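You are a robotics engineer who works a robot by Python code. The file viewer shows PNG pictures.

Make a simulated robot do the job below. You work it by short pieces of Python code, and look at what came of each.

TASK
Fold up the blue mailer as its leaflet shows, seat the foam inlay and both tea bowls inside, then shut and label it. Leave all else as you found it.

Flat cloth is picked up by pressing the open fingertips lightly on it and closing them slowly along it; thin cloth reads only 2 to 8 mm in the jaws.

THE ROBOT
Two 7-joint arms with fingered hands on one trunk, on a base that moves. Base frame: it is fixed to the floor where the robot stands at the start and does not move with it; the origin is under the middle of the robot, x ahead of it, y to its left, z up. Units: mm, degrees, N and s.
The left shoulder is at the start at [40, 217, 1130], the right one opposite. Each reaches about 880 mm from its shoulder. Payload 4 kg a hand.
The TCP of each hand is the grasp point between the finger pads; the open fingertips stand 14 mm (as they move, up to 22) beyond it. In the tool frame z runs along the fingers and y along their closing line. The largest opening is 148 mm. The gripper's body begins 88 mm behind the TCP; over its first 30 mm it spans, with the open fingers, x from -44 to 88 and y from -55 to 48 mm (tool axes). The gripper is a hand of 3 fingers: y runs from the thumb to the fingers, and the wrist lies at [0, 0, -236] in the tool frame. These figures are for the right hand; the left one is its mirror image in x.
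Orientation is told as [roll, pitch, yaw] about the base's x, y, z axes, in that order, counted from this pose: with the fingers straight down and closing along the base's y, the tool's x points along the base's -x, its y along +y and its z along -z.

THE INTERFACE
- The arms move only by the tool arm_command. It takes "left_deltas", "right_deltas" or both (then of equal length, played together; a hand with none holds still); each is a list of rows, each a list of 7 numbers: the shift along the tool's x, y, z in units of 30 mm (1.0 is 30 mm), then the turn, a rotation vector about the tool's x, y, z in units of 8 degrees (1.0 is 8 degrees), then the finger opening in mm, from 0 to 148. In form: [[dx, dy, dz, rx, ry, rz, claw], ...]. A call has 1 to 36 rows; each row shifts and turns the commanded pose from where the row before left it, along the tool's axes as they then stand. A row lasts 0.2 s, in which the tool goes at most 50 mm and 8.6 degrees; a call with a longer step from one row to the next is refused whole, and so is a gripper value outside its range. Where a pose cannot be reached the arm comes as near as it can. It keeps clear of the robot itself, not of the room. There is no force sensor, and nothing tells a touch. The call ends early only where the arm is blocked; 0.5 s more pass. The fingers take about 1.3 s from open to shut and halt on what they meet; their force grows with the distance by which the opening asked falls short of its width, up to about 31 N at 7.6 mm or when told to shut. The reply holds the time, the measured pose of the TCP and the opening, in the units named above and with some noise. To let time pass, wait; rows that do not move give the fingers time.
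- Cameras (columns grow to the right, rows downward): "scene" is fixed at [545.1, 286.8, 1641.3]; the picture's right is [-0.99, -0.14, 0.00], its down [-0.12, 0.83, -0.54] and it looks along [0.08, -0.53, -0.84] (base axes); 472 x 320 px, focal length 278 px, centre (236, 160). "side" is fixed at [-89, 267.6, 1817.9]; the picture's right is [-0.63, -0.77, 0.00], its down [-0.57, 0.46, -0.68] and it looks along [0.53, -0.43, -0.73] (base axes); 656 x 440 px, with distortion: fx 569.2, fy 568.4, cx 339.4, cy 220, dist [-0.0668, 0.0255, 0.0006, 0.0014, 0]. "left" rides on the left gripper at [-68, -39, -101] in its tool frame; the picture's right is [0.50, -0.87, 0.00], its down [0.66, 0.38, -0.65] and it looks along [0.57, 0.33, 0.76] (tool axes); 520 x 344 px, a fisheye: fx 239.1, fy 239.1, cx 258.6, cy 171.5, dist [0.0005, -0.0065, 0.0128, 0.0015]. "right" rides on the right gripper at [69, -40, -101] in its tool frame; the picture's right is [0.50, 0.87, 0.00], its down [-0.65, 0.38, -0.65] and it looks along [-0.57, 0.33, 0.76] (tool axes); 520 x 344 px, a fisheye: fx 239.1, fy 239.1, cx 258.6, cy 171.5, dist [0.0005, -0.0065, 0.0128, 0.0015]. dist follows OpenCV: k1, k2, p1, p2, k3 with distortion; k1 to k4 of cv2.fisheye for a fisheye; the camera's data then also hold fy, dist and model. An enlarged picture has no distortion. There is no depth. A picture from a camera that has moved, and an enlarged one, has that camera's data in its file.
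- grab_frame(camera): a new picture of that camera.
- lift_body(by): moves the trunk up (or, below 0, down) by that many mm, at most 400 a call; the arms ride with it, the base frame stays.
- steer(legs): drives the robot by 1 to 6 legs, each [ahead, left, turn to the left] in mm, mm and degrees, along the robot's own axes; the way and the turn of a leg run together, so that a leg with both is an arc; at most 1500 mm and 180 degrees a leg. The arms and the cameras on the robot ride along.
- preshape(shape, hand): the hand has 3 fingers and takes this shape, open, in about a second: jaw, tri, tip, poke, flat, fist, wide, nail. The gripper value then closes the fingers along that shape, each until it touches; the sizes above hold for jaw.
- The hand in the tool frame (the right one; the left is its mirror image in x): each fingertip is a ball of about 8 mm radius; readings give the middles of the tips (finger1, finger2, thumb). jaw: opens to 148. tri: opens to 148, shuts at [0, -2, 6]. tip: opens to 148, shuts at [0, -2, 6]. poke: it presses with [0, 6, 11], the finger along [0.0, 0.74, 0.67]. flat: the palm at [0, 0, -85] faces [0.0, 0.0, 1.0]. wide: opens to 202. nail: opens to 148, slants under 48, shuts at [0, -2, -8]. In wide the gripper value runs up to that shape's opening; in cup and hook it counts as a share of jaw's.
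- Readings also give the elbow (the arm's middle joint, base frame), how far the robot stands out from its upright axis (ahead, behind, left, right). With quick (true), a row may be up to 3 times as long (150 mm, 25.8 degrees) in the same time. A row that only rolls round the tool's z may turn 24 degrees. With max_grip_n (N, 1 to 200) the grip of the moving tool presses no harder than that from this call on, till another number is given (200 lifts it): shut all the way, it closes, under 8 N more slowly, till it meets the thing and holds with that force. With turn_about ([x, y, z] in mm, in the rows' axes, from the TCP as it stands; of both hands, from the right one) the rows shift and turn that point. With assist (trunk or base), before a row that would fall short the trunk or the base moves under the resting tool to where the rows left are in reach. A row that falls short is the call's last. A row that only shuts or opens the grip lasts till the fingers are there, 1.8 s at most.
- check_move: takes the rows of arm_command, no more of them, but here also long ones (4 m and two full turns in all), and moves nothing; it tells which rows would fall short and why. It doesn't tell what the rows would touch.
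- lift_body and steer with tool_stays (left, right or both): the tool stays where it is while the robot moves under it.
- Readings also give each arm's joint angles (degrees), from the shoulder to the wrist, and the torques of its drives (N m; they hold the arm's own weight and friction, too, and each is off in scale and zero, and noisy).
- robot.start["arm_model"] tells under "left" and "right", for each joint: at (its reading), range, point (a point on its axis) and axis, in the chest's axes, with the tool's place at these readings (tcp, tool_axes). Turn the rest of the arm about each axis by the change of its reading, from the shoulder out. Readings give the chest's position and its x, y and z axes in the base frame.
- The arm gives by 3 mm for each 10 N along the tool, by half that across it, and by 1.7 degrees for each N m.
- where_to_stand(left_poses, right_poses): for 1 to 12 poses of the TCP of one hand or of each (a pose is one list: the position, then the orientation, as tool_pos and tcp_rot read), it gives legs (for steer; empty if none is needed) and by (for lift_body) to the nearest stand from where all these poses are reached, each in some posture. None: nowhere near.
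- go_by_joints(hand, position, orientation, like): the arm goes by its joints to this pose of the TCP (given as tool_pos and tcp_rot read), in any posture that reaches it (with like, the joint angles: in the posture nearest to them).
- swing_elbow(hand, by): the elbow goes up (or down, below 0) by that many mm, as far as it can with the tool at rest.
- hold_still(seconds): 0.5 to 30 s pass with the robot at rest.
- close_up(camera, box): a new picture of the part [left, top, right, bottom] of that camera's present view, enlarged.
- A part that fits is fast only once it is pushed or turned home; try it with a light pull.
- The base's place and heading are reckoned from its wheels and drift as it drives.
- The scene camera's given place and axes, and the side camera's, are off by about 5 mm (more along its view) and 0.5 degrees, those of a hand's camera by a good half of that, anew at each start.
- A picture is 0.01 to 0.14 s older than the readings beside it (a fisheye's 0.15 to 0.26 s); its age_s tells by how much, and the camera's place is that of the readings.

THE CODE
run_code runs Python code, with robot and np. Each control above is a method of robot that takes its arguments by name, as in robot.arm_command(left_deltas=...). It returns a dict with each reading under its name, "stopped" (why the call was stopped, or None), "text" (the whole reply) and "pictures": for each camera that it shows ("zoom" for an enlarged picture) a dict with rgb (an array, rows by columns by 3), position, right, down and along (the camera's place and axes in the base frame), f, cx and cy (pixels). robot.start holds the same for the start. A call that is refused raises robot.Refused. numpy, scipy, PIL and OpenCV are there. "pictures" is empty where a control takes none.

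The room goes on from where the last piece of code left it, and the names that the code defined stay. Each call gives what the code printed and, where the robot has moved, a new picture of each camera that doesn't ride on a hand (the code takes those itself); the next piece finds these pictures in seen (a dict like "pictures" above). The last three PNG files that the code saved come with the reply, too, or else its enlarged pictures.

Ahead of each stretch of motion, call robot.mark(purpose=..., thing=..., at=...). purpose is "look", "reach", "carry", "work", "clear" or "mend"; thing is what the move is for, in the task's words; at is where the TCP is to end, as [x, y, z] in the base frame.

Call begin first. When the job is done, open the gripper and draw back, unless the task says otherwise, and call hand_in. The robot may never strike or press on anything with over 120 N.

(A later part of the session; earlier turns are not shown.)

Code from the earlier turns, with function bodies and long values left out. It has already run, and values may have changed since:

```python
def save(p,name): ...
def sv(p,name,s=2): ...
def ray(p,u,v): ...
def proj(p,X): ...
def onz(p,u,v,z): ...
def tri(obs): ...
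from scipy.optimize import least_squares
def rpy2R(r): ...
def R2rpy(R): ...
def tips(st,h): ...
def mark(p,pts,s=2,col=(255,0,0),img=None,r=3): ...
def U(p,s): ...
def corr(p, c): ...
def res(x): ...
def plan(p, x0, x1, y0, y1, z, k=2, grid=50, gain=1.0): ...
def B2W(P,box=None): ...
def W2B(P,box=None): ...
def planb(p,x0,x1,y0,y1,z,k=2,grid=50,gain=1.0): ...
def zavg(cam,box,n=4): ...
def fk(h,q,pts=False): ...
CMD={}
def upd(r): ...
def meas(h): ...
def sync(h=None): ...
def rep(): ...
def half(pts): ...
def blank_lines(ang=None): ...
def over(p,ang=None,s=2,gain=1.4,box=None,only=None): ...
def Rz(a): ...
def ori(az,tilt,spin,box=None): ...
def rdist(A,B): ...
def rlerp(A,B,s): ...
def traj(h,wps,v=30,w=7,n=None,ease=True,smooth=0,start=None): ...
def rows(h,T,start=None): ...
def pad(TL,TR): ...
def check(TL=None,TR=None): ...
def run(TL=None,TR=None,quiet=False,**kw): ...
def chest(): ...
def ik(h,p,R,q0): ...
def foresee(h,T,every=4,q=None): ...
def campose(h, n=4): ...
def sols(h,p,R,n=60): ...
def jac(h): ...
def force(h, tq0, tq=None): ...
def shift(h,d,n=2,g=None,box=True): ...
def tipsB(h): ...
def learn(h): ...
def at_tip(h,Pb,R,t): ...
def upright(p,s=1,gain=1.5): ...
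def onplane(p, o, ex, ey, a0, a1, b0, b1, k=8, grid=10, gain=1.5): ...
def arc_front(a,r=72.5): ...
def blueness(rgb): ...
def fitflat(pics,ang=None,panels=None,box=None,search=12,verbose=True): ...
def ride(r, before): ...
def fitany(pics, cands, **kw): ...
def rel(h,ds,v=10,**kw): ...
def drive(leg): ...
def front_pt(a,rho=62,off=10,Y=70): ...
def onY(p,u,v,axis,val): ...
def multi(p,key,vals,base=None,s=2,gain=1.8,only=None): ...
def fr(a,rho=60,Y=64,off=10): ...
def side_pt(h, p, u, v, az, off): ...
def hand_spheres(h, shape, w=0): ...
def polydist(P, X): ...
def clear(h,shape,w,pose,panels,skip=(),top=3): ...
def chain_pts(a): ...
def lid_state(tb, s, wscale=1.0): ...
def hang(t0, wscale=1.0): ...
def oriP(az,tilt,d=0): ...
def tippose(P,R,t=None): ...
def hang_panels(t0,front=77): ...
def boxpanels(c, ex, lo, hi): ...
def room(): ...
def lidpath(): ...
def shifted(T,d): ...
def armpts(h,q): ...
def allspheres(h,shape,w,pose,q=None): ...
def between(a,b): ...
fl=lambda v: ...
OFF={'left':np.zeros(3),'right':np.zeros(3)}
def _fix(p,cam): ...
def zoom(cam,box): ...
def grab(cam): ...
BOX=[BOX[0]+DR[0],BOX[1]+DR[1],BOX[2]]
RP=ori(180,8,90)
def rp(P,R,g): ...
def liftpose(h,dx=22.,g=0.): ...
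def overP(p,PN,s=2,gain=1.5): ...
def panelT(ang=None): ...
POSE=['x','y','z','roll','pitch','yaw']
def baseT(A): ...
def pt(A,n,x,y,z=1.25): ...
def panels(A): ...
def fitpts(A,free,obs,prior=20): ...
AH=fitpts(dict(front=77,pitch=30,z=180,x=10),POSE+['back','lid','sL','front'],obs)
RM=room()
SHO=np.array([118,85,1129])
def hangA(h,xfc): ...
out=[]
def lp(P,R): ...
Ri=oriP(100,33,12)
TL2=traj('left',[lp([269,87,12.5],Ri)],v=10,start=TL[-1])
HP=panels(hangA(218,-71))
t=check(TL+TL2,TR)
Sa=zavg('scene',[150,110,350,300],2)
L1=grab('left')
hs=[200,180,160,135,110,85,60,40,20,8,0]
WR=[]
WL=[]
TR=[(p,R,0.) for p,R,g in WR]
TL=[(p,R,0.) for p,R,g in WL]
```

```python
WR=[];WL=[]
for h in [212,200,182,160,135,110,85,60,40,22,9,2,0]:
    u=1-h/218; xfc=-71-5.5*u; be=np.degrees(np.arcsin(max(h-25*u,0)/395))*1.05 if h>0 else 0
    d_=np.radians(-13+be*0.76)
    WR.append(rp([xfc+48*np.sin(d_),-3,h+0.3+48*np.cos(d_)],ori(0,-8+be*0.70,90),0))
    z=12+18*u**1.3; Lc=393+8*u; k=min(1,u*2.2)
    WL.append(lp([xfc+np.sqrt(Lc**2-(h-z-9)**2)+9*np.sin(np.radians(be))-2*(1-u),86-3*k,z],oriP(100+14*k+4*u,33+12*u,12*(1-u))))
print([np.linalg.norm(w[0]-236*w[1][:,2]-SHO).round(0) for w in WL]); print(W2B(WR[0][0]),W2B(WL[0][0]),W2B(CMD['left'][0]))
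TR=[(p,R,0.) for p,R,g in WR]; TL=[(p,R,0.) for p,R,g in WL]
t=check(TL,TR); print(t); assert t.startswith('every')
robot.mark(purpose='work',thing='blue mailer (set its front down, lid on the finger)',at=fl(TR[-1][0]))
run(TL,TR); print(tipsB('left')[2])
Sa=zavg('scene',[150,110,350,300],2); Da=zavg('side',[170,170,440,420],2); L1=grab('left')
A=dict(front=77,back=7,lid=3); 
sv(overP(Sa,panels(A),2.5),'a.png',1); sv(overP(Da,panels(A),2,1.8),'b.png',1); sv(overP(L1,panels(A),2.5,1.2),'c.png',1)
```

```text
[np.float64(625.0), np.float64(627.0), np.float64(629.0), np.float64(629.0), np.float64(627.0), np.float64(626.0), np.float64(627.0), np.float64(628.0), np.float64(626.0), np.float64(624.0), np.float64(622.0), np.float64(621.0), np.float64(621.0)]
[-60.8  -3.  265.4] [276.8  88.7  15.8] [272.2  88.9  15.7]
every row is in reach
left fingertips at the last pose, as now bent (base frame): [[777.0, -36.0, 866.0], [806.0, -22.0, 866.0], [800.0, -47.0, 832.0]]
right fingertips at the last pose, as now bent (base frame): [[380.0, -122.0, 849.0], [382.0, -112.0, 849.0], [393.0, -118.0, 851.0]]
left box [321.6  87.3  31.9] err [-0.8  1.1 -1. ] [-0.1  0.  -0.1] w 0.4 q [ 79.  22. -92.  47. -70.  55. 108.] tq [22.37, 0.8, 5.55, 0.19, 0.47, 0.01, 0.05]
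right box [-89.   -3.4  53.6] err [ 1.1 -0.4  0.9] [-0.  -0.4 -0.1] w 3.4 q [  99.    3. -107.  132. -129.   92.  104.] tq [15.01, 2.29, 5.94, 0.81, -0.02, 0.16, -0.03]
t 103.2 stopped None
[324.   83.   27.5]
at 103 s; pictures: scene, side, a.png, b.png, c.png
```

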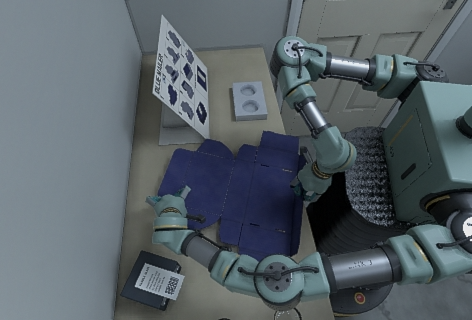

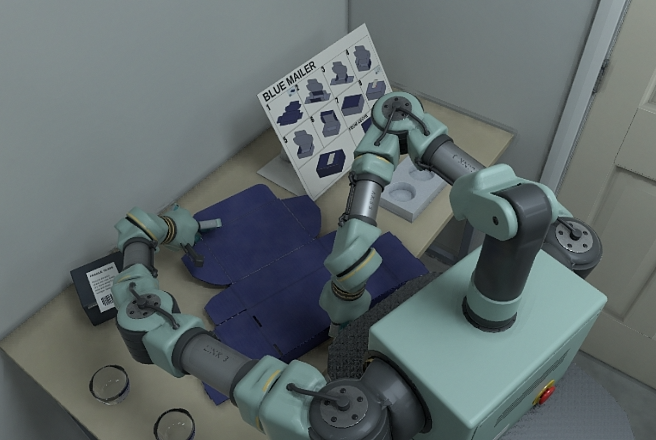

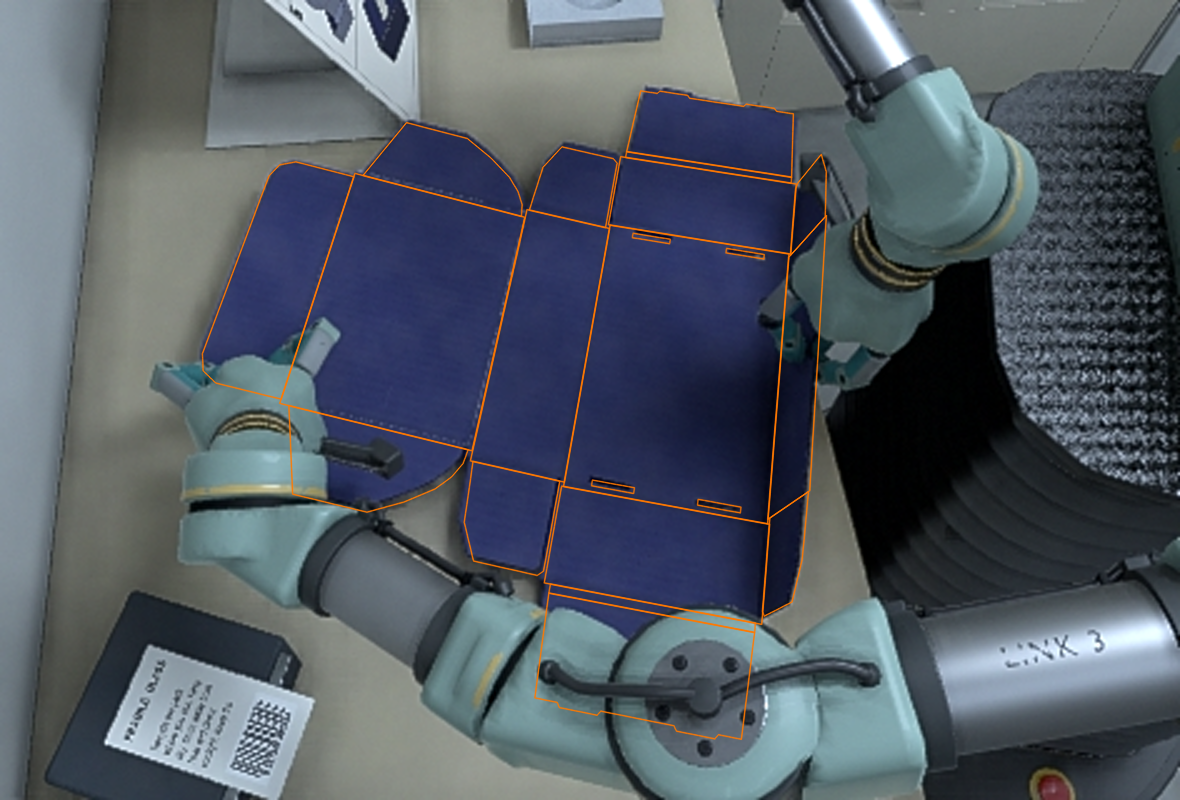

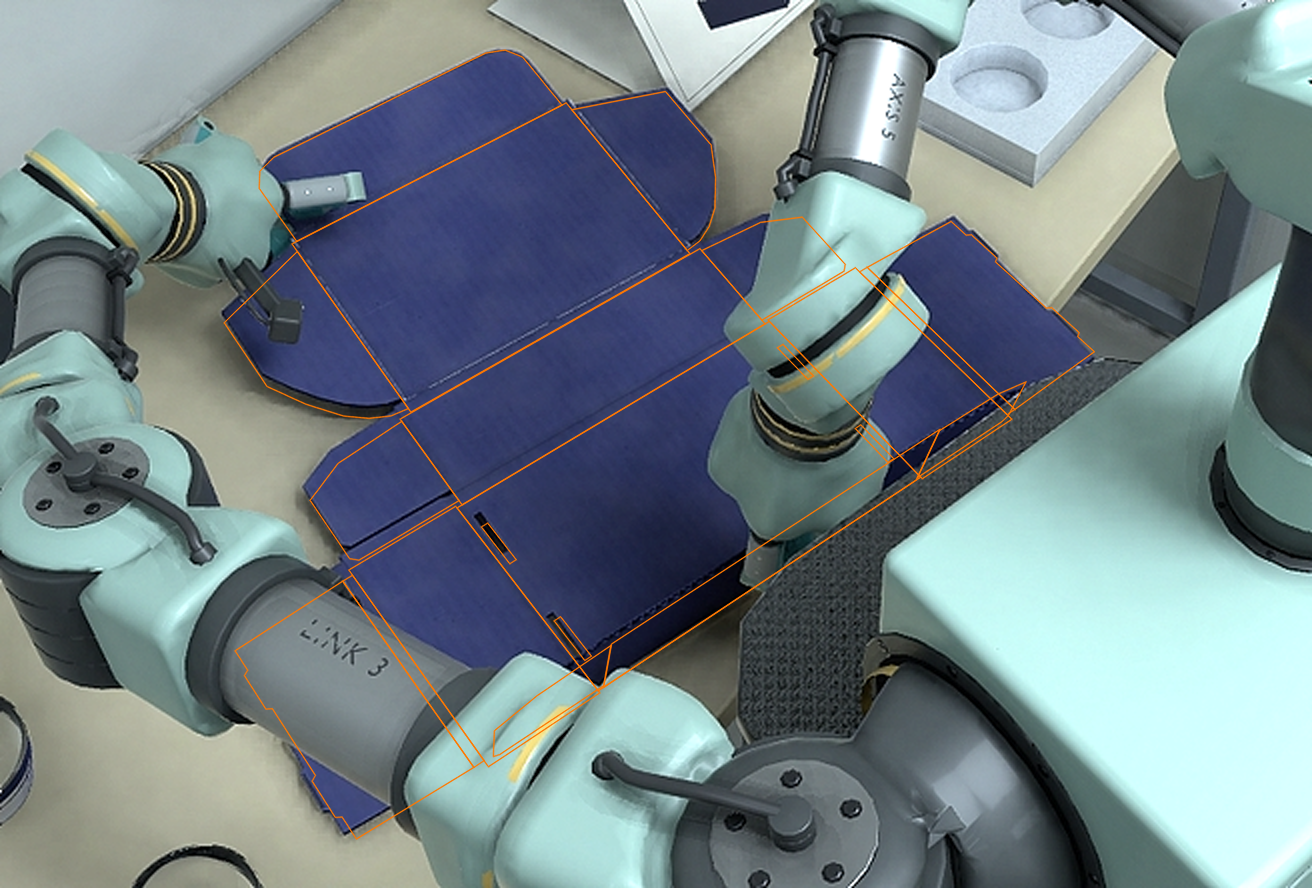

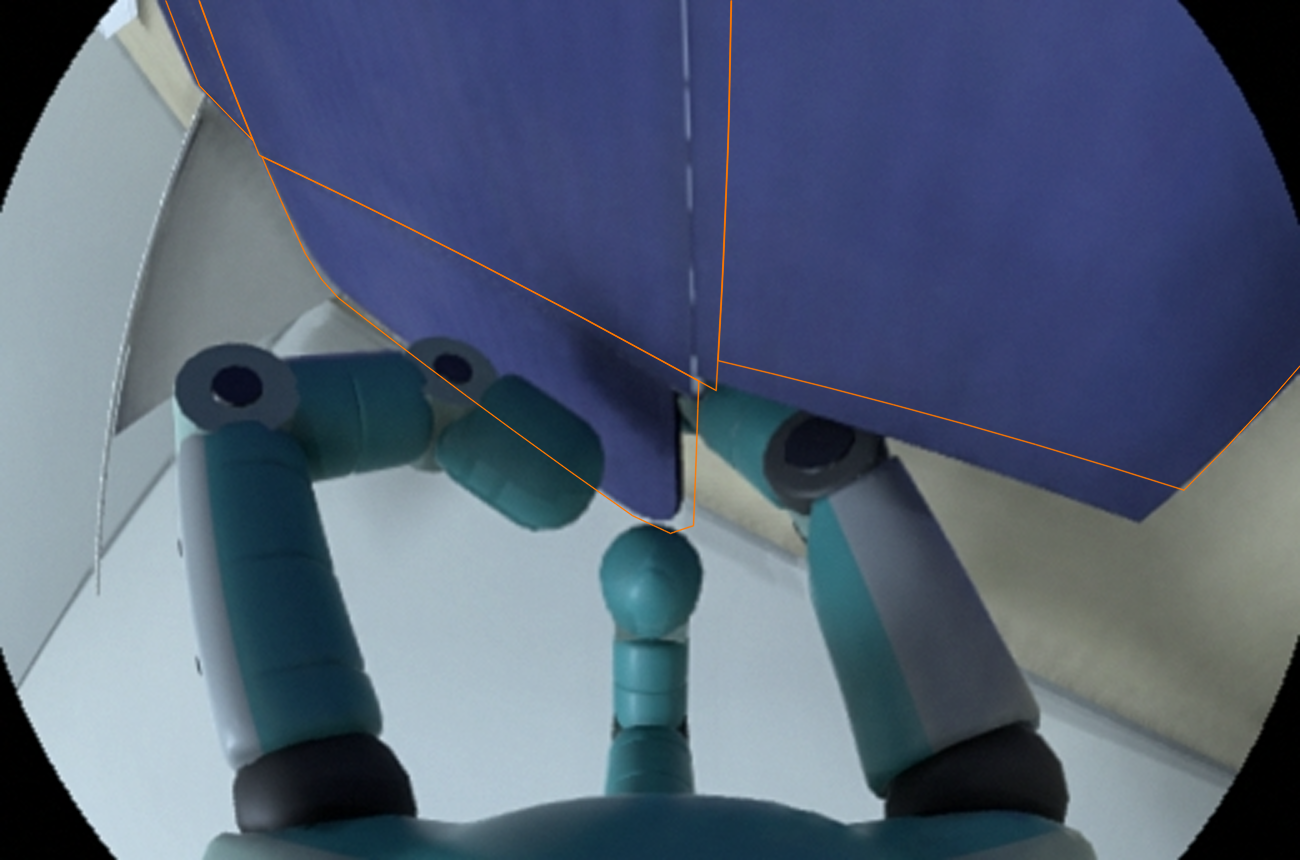

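```python
OFF['right']=np.array([0.5,-1,-1.5])
RH=ori(0,0,120)
TR=[(CMD['right'][0],CMD['right'][1],22.),(CMD['right'][0],CMD['right'][1],40.)]
TR+=traj('right',[rp([-94,-6,96],RP,46),rp([-60,-70,104],ori(180,4,98),56),(B2W([10,-225,62]),RH,84),(B2W([14,-235,30])-OFF['right'],RH,84,18),(B2W([14,-235,15])-OFF['right'],RH,84,7),(B2W([14,-235,1])-OFF['right'],RH,84,5)],v=32,smooth=.7,start=TR[-1])
PN={**panels(dict(front=77,back=7,lid=3)),**RM}
print([clear('right','jaw',t[2],t[:2],{k:PN[k] for k in PN if k in('front','eFR','leaf') or k.startswith('foam')},top=1)[0] for t in TR]); foresee('right',TR); t=check(None,TR); print(t); assert t.startswith('every')
robot.mark(purpose='reach',thing='right side flap of the blue mailer (hold it down)',at=fl(B2W([14,-235,16])))
run(None,TR); print(tipsB('right'))
Sa=zavg('scene',[150,110,350,300],2); Da=zavg('side',[170,170,440,420],2); L1=grab('left')
A=dict(front=77,back=6,lid=3); nb=fitflat([Sa,Da],panels=['sL','sR','bL','bR'],search=10)
BOX=nb
sv(overP(Sa,panels(A),2.5),'a.png',1); sv(overP(Da,panels(A),2,1.8),'b.png',1); sv(overP(L1,panels(A),2.5,1.2),'c.png',1)
```

```text
[(2.4, 'Bd', 'front'), (6.7, 'Ad', 'front'), (6.1, 'Ad', 'front'), (6.8, 'At', 'front'), (15.6, 'At', 'front'), (17.6, 'Bt', 'front'), (20.0, 'Bt', 'front'), (19.2, 'Bt', 'front'), (20.7, 'Bt', 'front'), (25.8, 'Bd', 'front'), (31.7, 'Bd', 'eFR'), (38.3, 'Bd', 'eFR'), (43.2, 'Bd', 'eFR'), (30.7, 'Tt', 'table'), (17.5, 'Tt', 'table'), (9.8, 'Tt', 'table'), (3.5, 'Tt', 'table'), (-1.7, 'Tt', 'table'), (-6.4, 'Tt', 'table'), (-9.9, 'Tt', 'table'), (-11.5, 'Tt', 'table')]
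0 [  98.    4. -107.  131. -129.   92.  104.] 0.0 [ 484. -343. 1178.]
4 [ 104.    8. -102.  134. -120.   93.   98.] 0.0 [ 476. -370. 1215.]
8 [ 107.   30. -110.  134. -115.   86.   64.] 0.0 [ 441. -503. 1218.]
12 [ 108.   44. -122.  126. -113.   79.   29.] 0.0 [ 391. -584. 1205.]
16 [ 103.   45. -124.  124. -117.   76.   28.] 0.1 [ 393. -588. 1179.]
20 [ 101.   45. -125.  123. -119.   74.   29.] 0.0 [ 396. -586. 1170.]
every row is in reach
right fingertips at the last pose, as now bent (base frame): [[477.0, -358.0, 800.0], [474.0, -349.0, 800.0], [487.0, -348.0, 800.0]]
left box [320.9  85.8  32.8] err [-1.6 -0.4 -0.1] [ 0.1 -0.  -0.1] w 0.4 q [ 79.  22. -92.  46. -70.  55. 107.] tq [22.39, 0.06, 5.71, -0.03, 0.53, 0.09, -0.03]
right box [  14.4 -234.6   14.4] err [ 0.9 -0.6 11.9] [ 1.3 -0.  -0.1] w 82.8 q [ 101.   46. -122.  124. -118.   76.   28.] tq [4.8, -0.96, -0.23, 0.2, -0.4, -0.15, -0.1]
t 109.2 stopped None
[[  14.9 -284.8    7.3]
 [ -28.9 -210.9    9.7]
 [  56.5 -209.8    8.6]]
fit [468.52, -114.0, -2.24] 38 rms 0.77
at 109 s; pictures: scene, side, a.png, b.png, c.png
```

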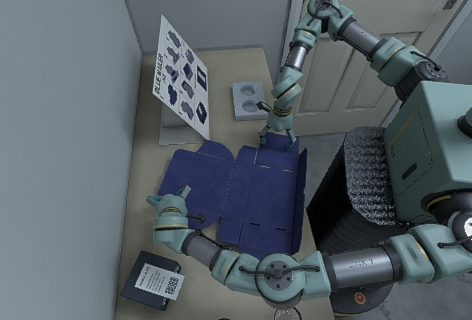

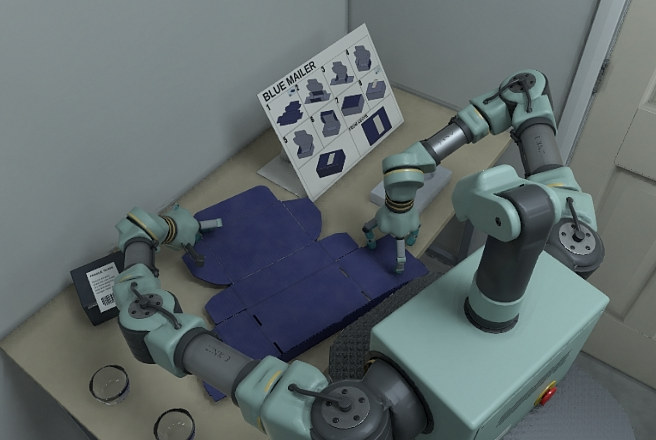

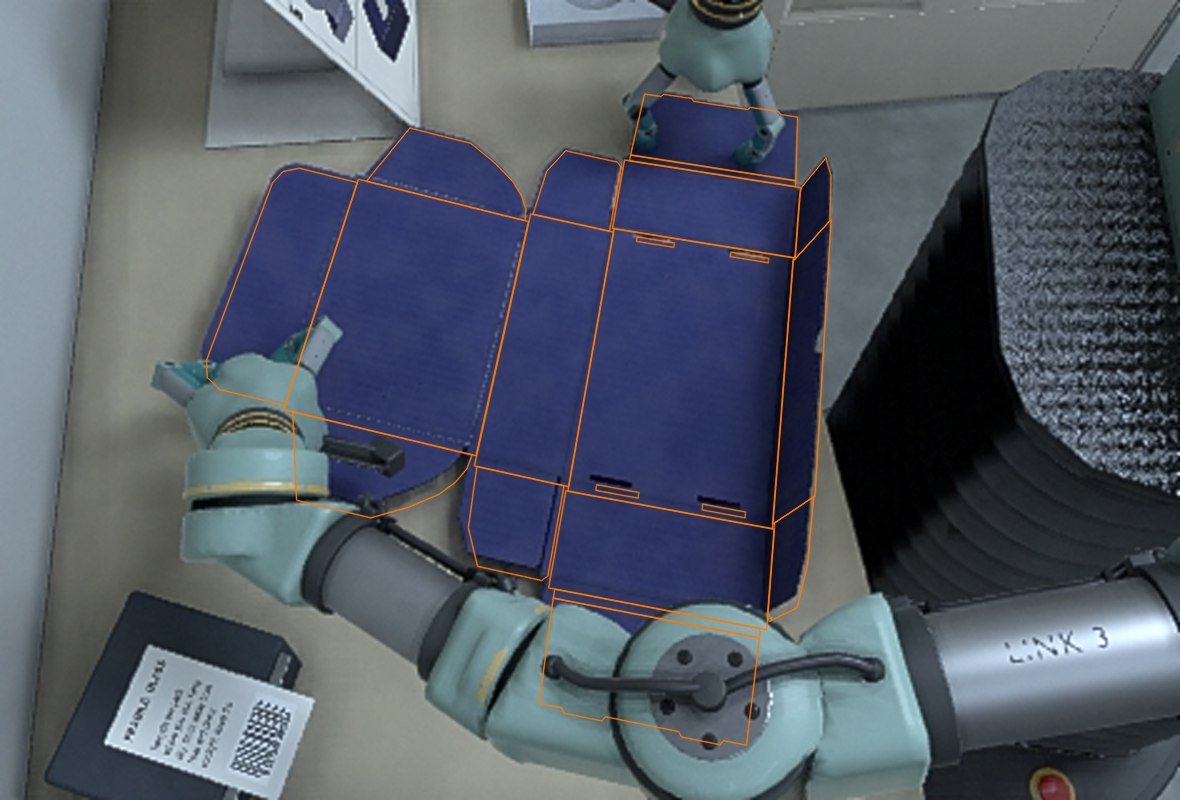

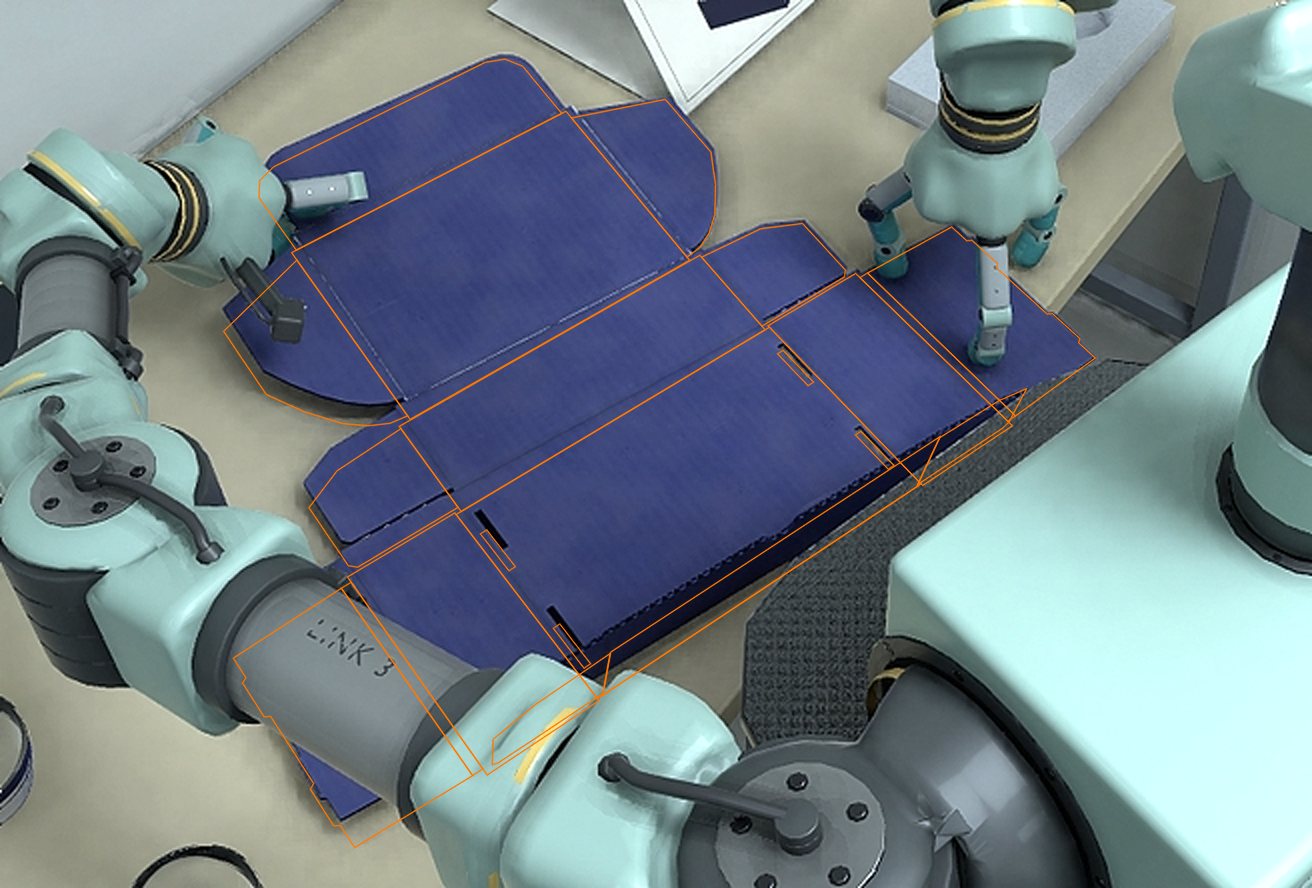

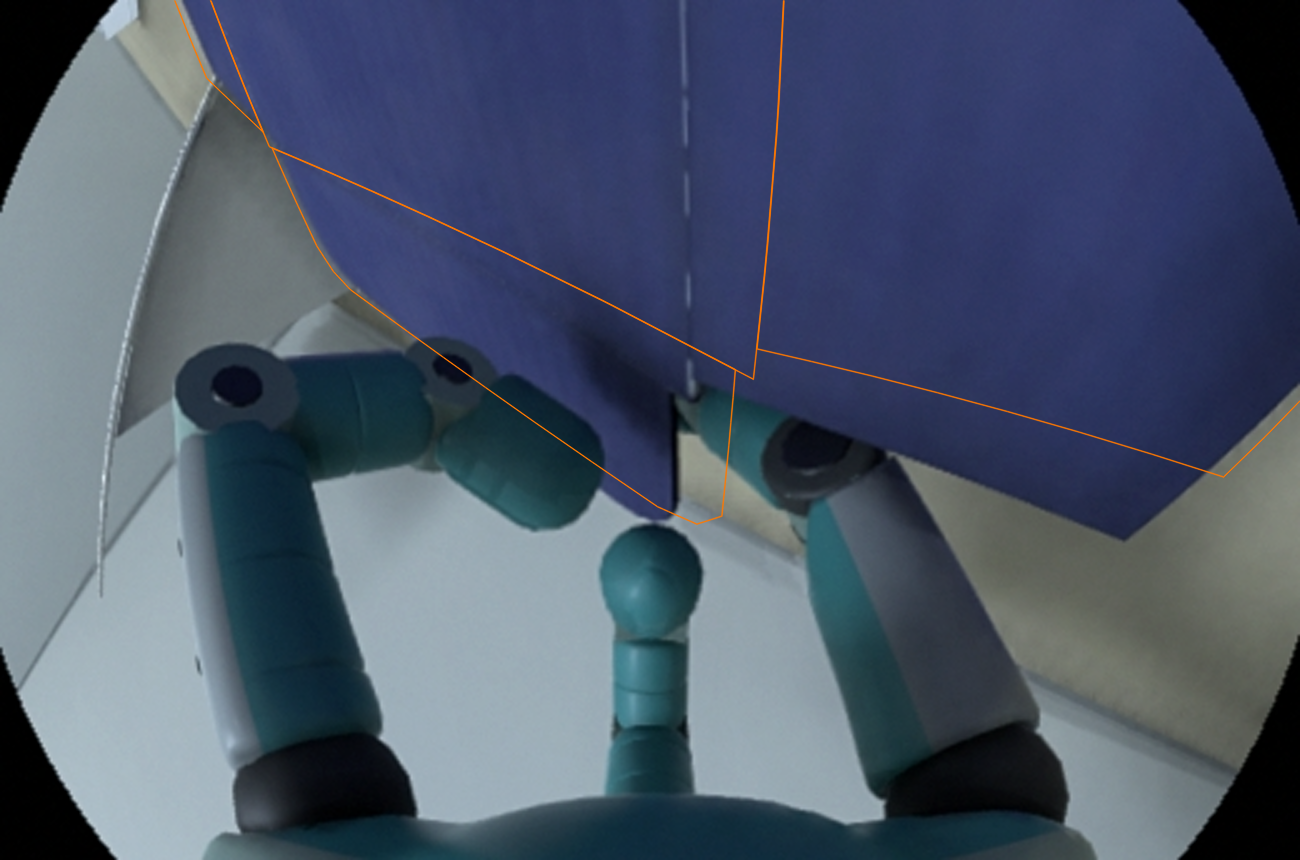

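```python
BOX=[472.24,-117.13,-2.2]
s=U(Sa,2.5); d=U(Da,2); l=U(L1,2.5)
obs=[(('base',40,111.2),s(611,481)),(('base',-40,111.2),s(719,501)),(('base',40,-111.2),s(655,238)),(('base',-40,-111.2),s(749,255)),
(('base',40,111.2),d(492,529)),(('base',-40,111.2),d(567,626)),(('base',40,-111.2),d(795,358)),(('base',-40,-111.2),d(872,443)),
(('bL',-70.5,268.5),d(340,821)),(('eBL',131,187),d(340,541)),(('eBL',143.5,161),d(304,483)),(('dL',269,170.5),d(222,310)),(('dL',214,170.5),d(262,372)),
(('bR',70.5,-268.5),d(955,225)),(('bR',-70.5,-268.5),d(1094,357)),(('dL',269,170.5),l(1126,540)),(('lid',298,106.5),l(695,393)),(('lid',298,-106.5),s(356,177)),(('lid',298,-106.5),d(571,106)),(('lid',149.5,106.5),s(472,447)),(('dR',269,-170.5),d(668,99))]
AN=fitpts(dict(front=77,back=5,lid=2,roll=2),POSE+['back','lid','sL','sR','aR'],obs)
print(pt(AN,'base',0,118),pt(AN,'base',0,-118),pt(AN,'bR',0,-200),pt(AN,'tuck',324,83))
sv(overP(Da,panels(AN),2,1.8),'b.png',1)
```

```text
{'x': -0.5, 'y': 2.4, 'z': 9.8, 'roll': 2.4, 'pitch': 0.0, 'yaw': -0.8, 'back': -0.6, 'lid': 10.2, 'sL': -0.5, 'sR': 0.9, 'aR': 0.2} res mm [ 0.7  1.2  1.4  1.6  0.3  1.3  1.2  0.2  0.7 40.1 26.3  1.2  2.8  1.2
  0.5  2.5  3.   3.   0.8  2.2  1.4]
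[  1.3 120.2  16. ] [  -2.2 -115.5    6.2] [  -3.4 -197.5    4. ] [322.2  79.3  42.9]
at 109 s; pictures: b.png
```

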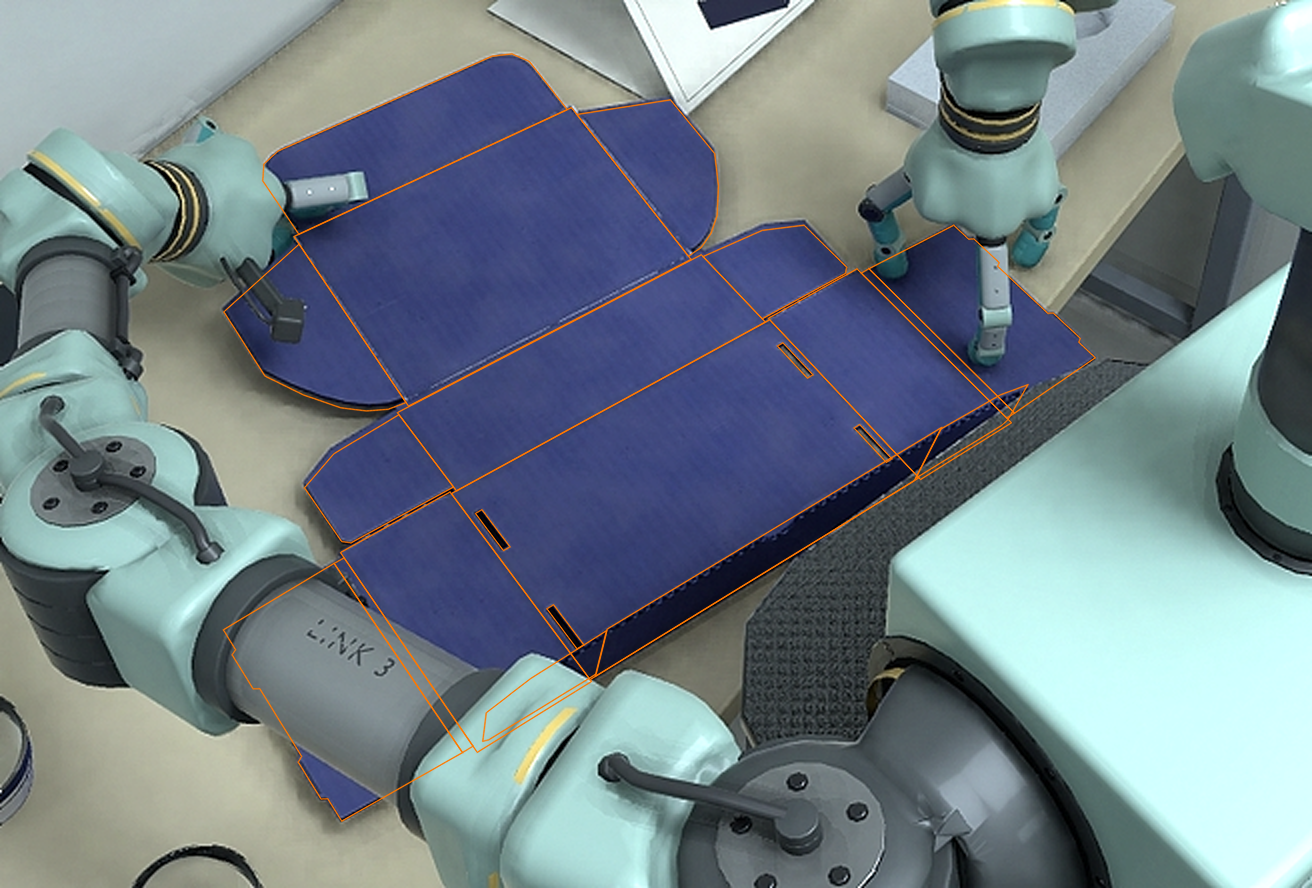

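```python
Db=zavg('side',[200,225,310,335],3); Dc=zavg('side',[290,185,400,275],3)
Sb=zavg('scene',[185,195,260,265],3)
sv(over(Db,False,2,2.0),'a.png',1); sv(over(Dc,False,2,2.0),'b.png',1); sv(over(Sb,False,3,2.0),'c.png',1)
```

```text
at 109 s; pictures: a.png, b.png, c.png
```

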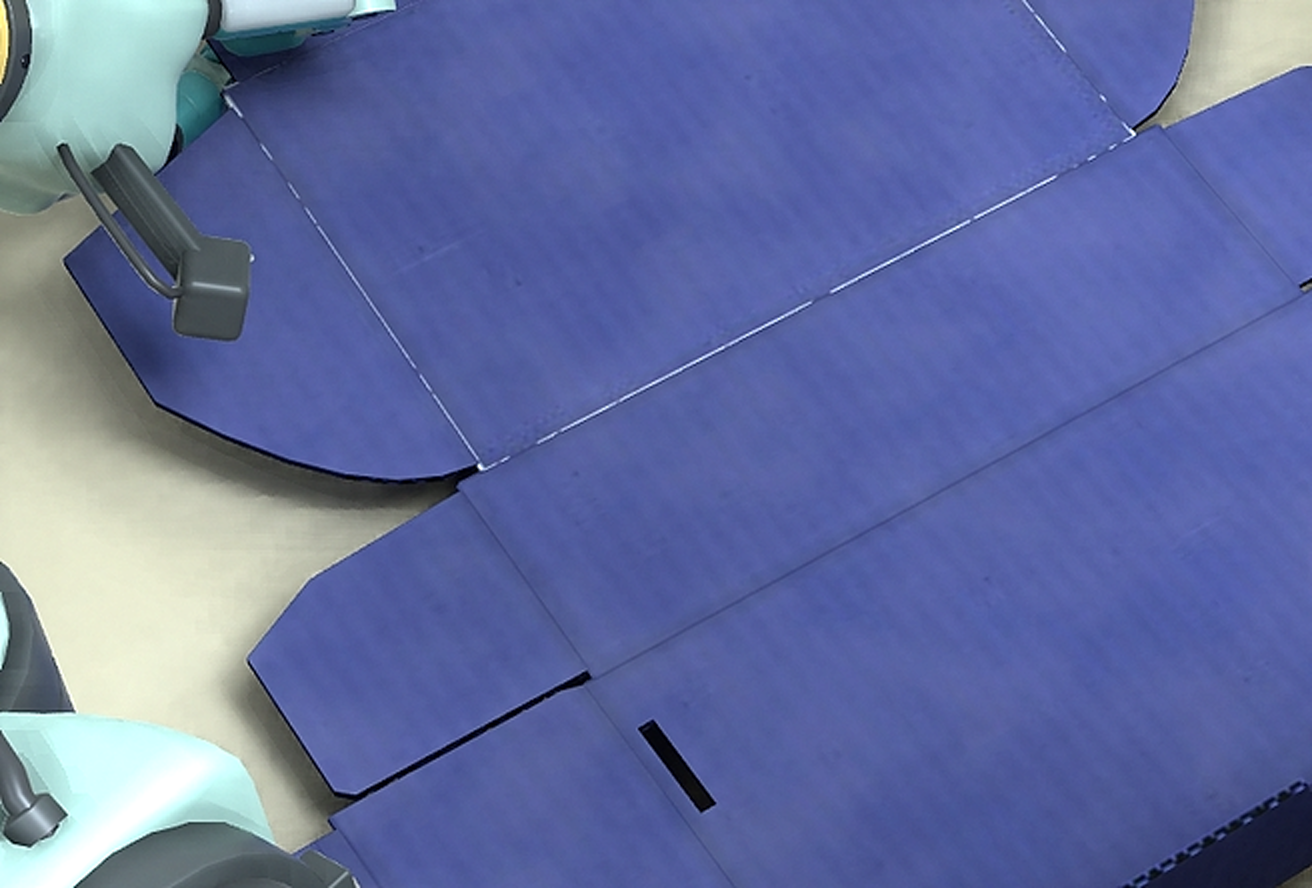

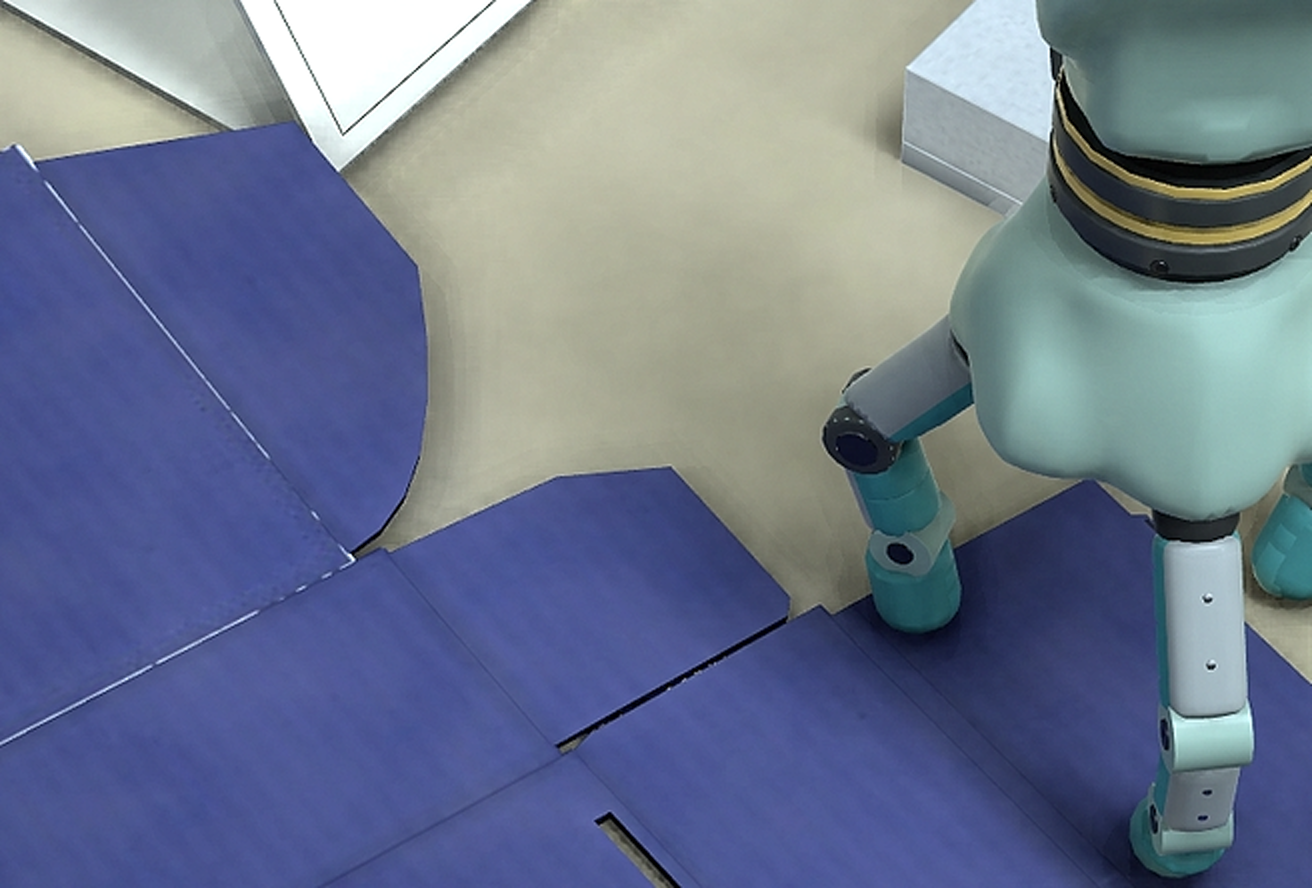

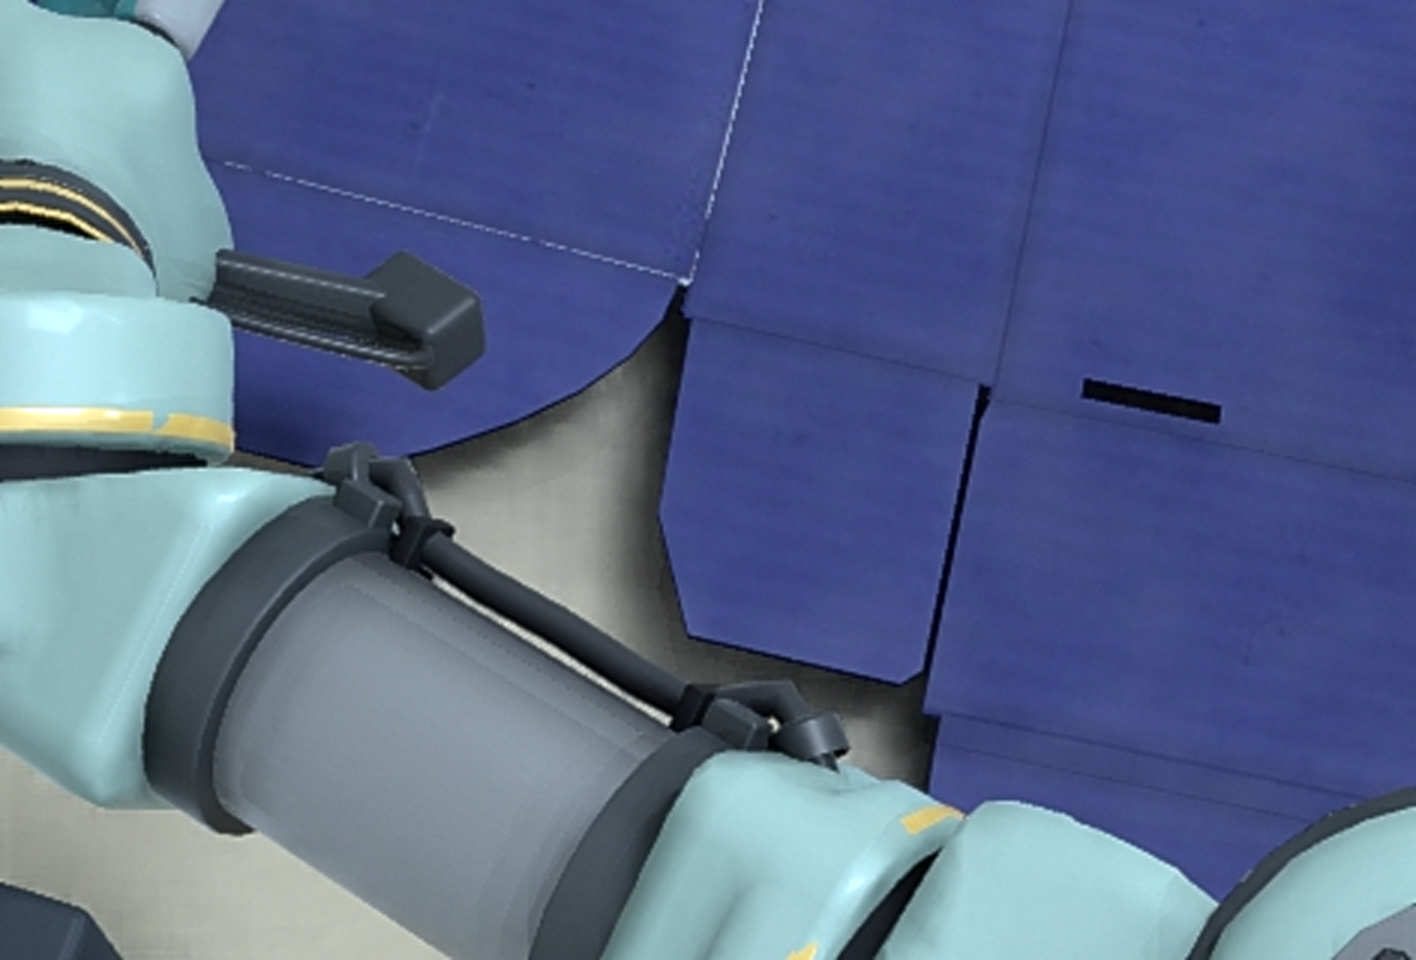

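```python
def fitpts(A,free,obs,prior=20,quiet=False):
    A=dict(A); x0=np.array([A.get(k,0) for k in free],float)
    def res(x):
        A.update(zip(free,x)); r=[]
        for f,(p,u,v) in obs:
            X=B2W(pt(A,*f)); r+=list((proj(p,X)[0]-[u,v])/p['f']*np.linalg.norm(X-p['position']))
        return np.r_[r,(x-x0)/prior]
    s=least_squares(res,x0,loss='soft_l1',f_scale=1.5); r=res(s.x)[:2*len(obs)].reshape(-1,2)
    if not quiet: print({k:round(float(A[k]),1) for k in free},'res mm',np.linalg.norm(r,axis=1))
    return A
b=U(Db,2); c=U(Dc,2); e=U(Sb,3); s=U(Sa,2.5); d=U(Da,2); l=U(L1,2.5)
o=[(('dL',269,170.5),b(66,260)),(('dL',214,170.5),b(156,402)),(('lid',298,106.5),b(224,93)),(('lid',149.5,106.5),b(483,469)),(('lid',149.5,-106.5),b(1133,133)),
(('eBL',143.5,161),b(311,579)),(('eBL',131,187),b(249,659)),(('eBL',84,187),b(335,793)),(('back',76.5,114.5),b(592,678)),(('sL',78,191),b(329,820)),(('base',40,111.2),b(678,766)),
(('lid',298,-106.5),c(19,146)),(('dR',269,-170.5),c(294,122)),(('dR',214,-170.5),c(418,266)),(('lid',149.5,-106.5),c(353,560)),(('eBR',143.5,-161),c(558,477)),(('eBR',131,-187),c(670,466)),(('sR',78,-191),c(821,605)),(('bR',70.5,-268.5),c(1089,480)),
(('lid',149.5,106.5),e(686,282)),(('eBL',143.5,161),e(659,517)),(('eBL',131,187),e(688,635)),(('eBL',84,187),e(902,683)),(('sL',78,191),e(923,711)),(('base',40,111.2),e(1152,401)),
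(('base',-40,111.2),s(719,501)),(('base',40,-111.2),s(655,238)),(('base',-40,-111.2),s(749,255)),(('base',-40,111.2),d(567,626)),(('base',-40,-111.2),d(872,443)),(('bL',-70.5,268.5),d(340,821)),(('bR',-70.5,-268.5),d(1094,357)),
(('dL',269,170.5),l(1126,540)),(('lid',298,106.5),l(695,393)),(('lid',298,-106.5),s(356,177))]
o=[(f+(2.5,),p) for f,p in o]
AN=fitpts(AN,POSE+['back','lid','sL','sR','aR'],o)
print(pt(AN,'base',0,118),pt(AN,'base',0,-118),pt(AN,'bR',0,-200),pt(AN,'tuck',324,83))
```

```text
{'x': -0.3, 'y': 2.5, 'z': 8.1, 'roll': 2.3, 'pitch': 0.3, 'yaw': -1.0, 'back': 5.1, 'lid': 2.1, 'sL': -0.8, 'sR': 0.5, 'aR': 1.2} res mm [1.  0.9 0.5 0.6 0.3 0.8 0.6 0.6 1.2 0.7 0.1 0.9 0.4 0.7 0.4 1.  0.5 0.7
 0.3 1.1 1.7 0.3 1.2 0.6 0.2 1.3 1.3 1.4 1.6 0.2 0.3 0.8 1.5 2.6 3.2]
[  1.7 120.3  14.1] [  -2.4 -115.4    4.7] [  -3.8 -197.4    2.3] [323.5  78.7  39.6]
at 109 s; pictures: none, as the robot has not moved
```

```python
BOX=[BOX[0]-0.2,BOX[1]+2.5,BOX[2]-1.0]
RH=ori(-108,34,45)
TR=traj('right',[(B2W([14,-237,34]),None,80,14),(B2W([-5,-170,48]),ori(-108,14,90),30),(B2W([-24,-64,46]),RH,0),(B2W([-24,-60,18])-OFF['right'],RH,0,10),(B2W([-24,-60,8])-OFF['right'],RH,0,5)],v=30,smooth=.8)
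PN={**panels(dict(front=77,back=7,lid=3)),**RM}
print([clear('right','jaw',t[2],t[:2],{k:PN[k] for k in PN if k in('front','eFR','leaf') or k.startswith('foam')},top=1)[0] for t in TR]); foresee('right',TR); t=check(None,TR); print(t); assert t.startswith('every')
for tb in(100,110,120,130): print(tb,clear('right','jaw',0,(B2W([-24,-60,17]),RH),{k:v for k,v in panels(dict(back=tb)).items() if k in('lid','dR','tuck','back','eBR')},top=2))
robot.mark(purpose='mend',thing='base of the blue mailer (hold it down)',at=fl(B2W([-24,-60,17])))
run(None,TR); print(tipsB('right'))
Sa=zavg('scene',[150,110,350,300],2); Da=zavg('side',[170,170,440,420],2); L1=grab('left')
A=dict(front=77,back=6,lid=3); nb=fitflat([Sa,Da],panels=['sL','sR','bL','bR'],search=10)
sv(overP(Sa,panels(A),2.5),'a.png',1); sv(overP(Da,panels(A),2,1.8),'b.png',1); sv(overP(L1,panels(A),2.5,1.2),'c.png',1)
```

```text
[(-6.7, 'Tt', 'table'), (3.5, 'Tt', 'table'), (15.3, 'At', 'table'), (20.5, 'At', 'table'), (21.6, 'At', 'table'), (23.3, 'At', 'table'), (25.5, 'At', 'table'), (27.8, 'At', 'table'), (28.4, 'At', 'table'), (28.3, 'At', 'table'), (28.4, 'At', 'table'), (26.2, 'Am', 'eFR'), (21.2, 'Am', 'eFR'), (16.7, 'Am', 'eFR'), (12.4, 'Ap', 'front'), (9.1, 'Ap', 'front'), (6.7, 'Ap', 'front'), (4.6, 'Ap', 'front'), (0.2, 'At', 'table'), (-3.4, 'At', 'table'), (-5.1, 'At', 'table')]
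0 [ 101.   45. -123.  123. -119.   77.   28.] 0.1 [ 392. -589. 1167.]
4 [ 101.   47. -117.  127. -117.   77.   40.] 0.0 [ 383. -598. 1172.]
8 [  94.   48. -107.  133. -123.   73.   75.] 0.0 [ 383. -601. 1140.]
12 [  82.   47.  -98.  136. -132.   68.  108.] 0.0 [ 389. -592. 1092.]
16 [  73.   43.  -94.  137. -146.   69.  129.] 0.2 [ 392. -576. 1045.]
20 [  70.   43.  -95.  136. -149.   67.  129.] 0.0 [ 389. -573. 1031.]
every row is in reach
right fingertips at the last pose, as now bent (base frame): [[400.0, -176.0, 792.0], [458.0, -131.0, 836.0], [481.0, -203.0, 795.0]]
100 [(2.4, 'At', 'table'), (51.8, 'wrist', 'dR')]
110 [(2.4, 'At', 'table'), (21.3, 'wrist', 'dR')]
120 [(-9.4, 'wrist', 'dR'), (2.4, 'At', 'table')]
130 [(-34.5, 'wrist', 'dR'), (-19.0, 'body', 'lid')]
left box [320.9  88.9  33.1] err [-0.4 -0.5  0.2] [ 0.1 -0.  -0.1] w 0.4 q [ 79.  22. -92.  47. -70.  55. 108.] tq [21.92, -0.08, 5.84, -0.35, 0.56, 0.16, -0.07]
right box [-21.4 -61.1  16.6] err [ 3.1 -2.2  7.1] [ 0.4 -1.  -0.1] w 0.0 q [  71.   43.  -95.  137. -150.   68.  131.] tq [8.44, 1.6, 1.16, 1.21, 0.83, 0.85, 0.01]
t 113.8 stopped None
[[-26.5 -57.1  11.7]
 [-20.1 -52.9  15.7]
 [-17.1 -60.5  11.6]]
fit [472.55, -115.54, -3.53] 66 rms 0.97
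at 114 s; pictures: scene, side, a.png, b.png, c.png
```

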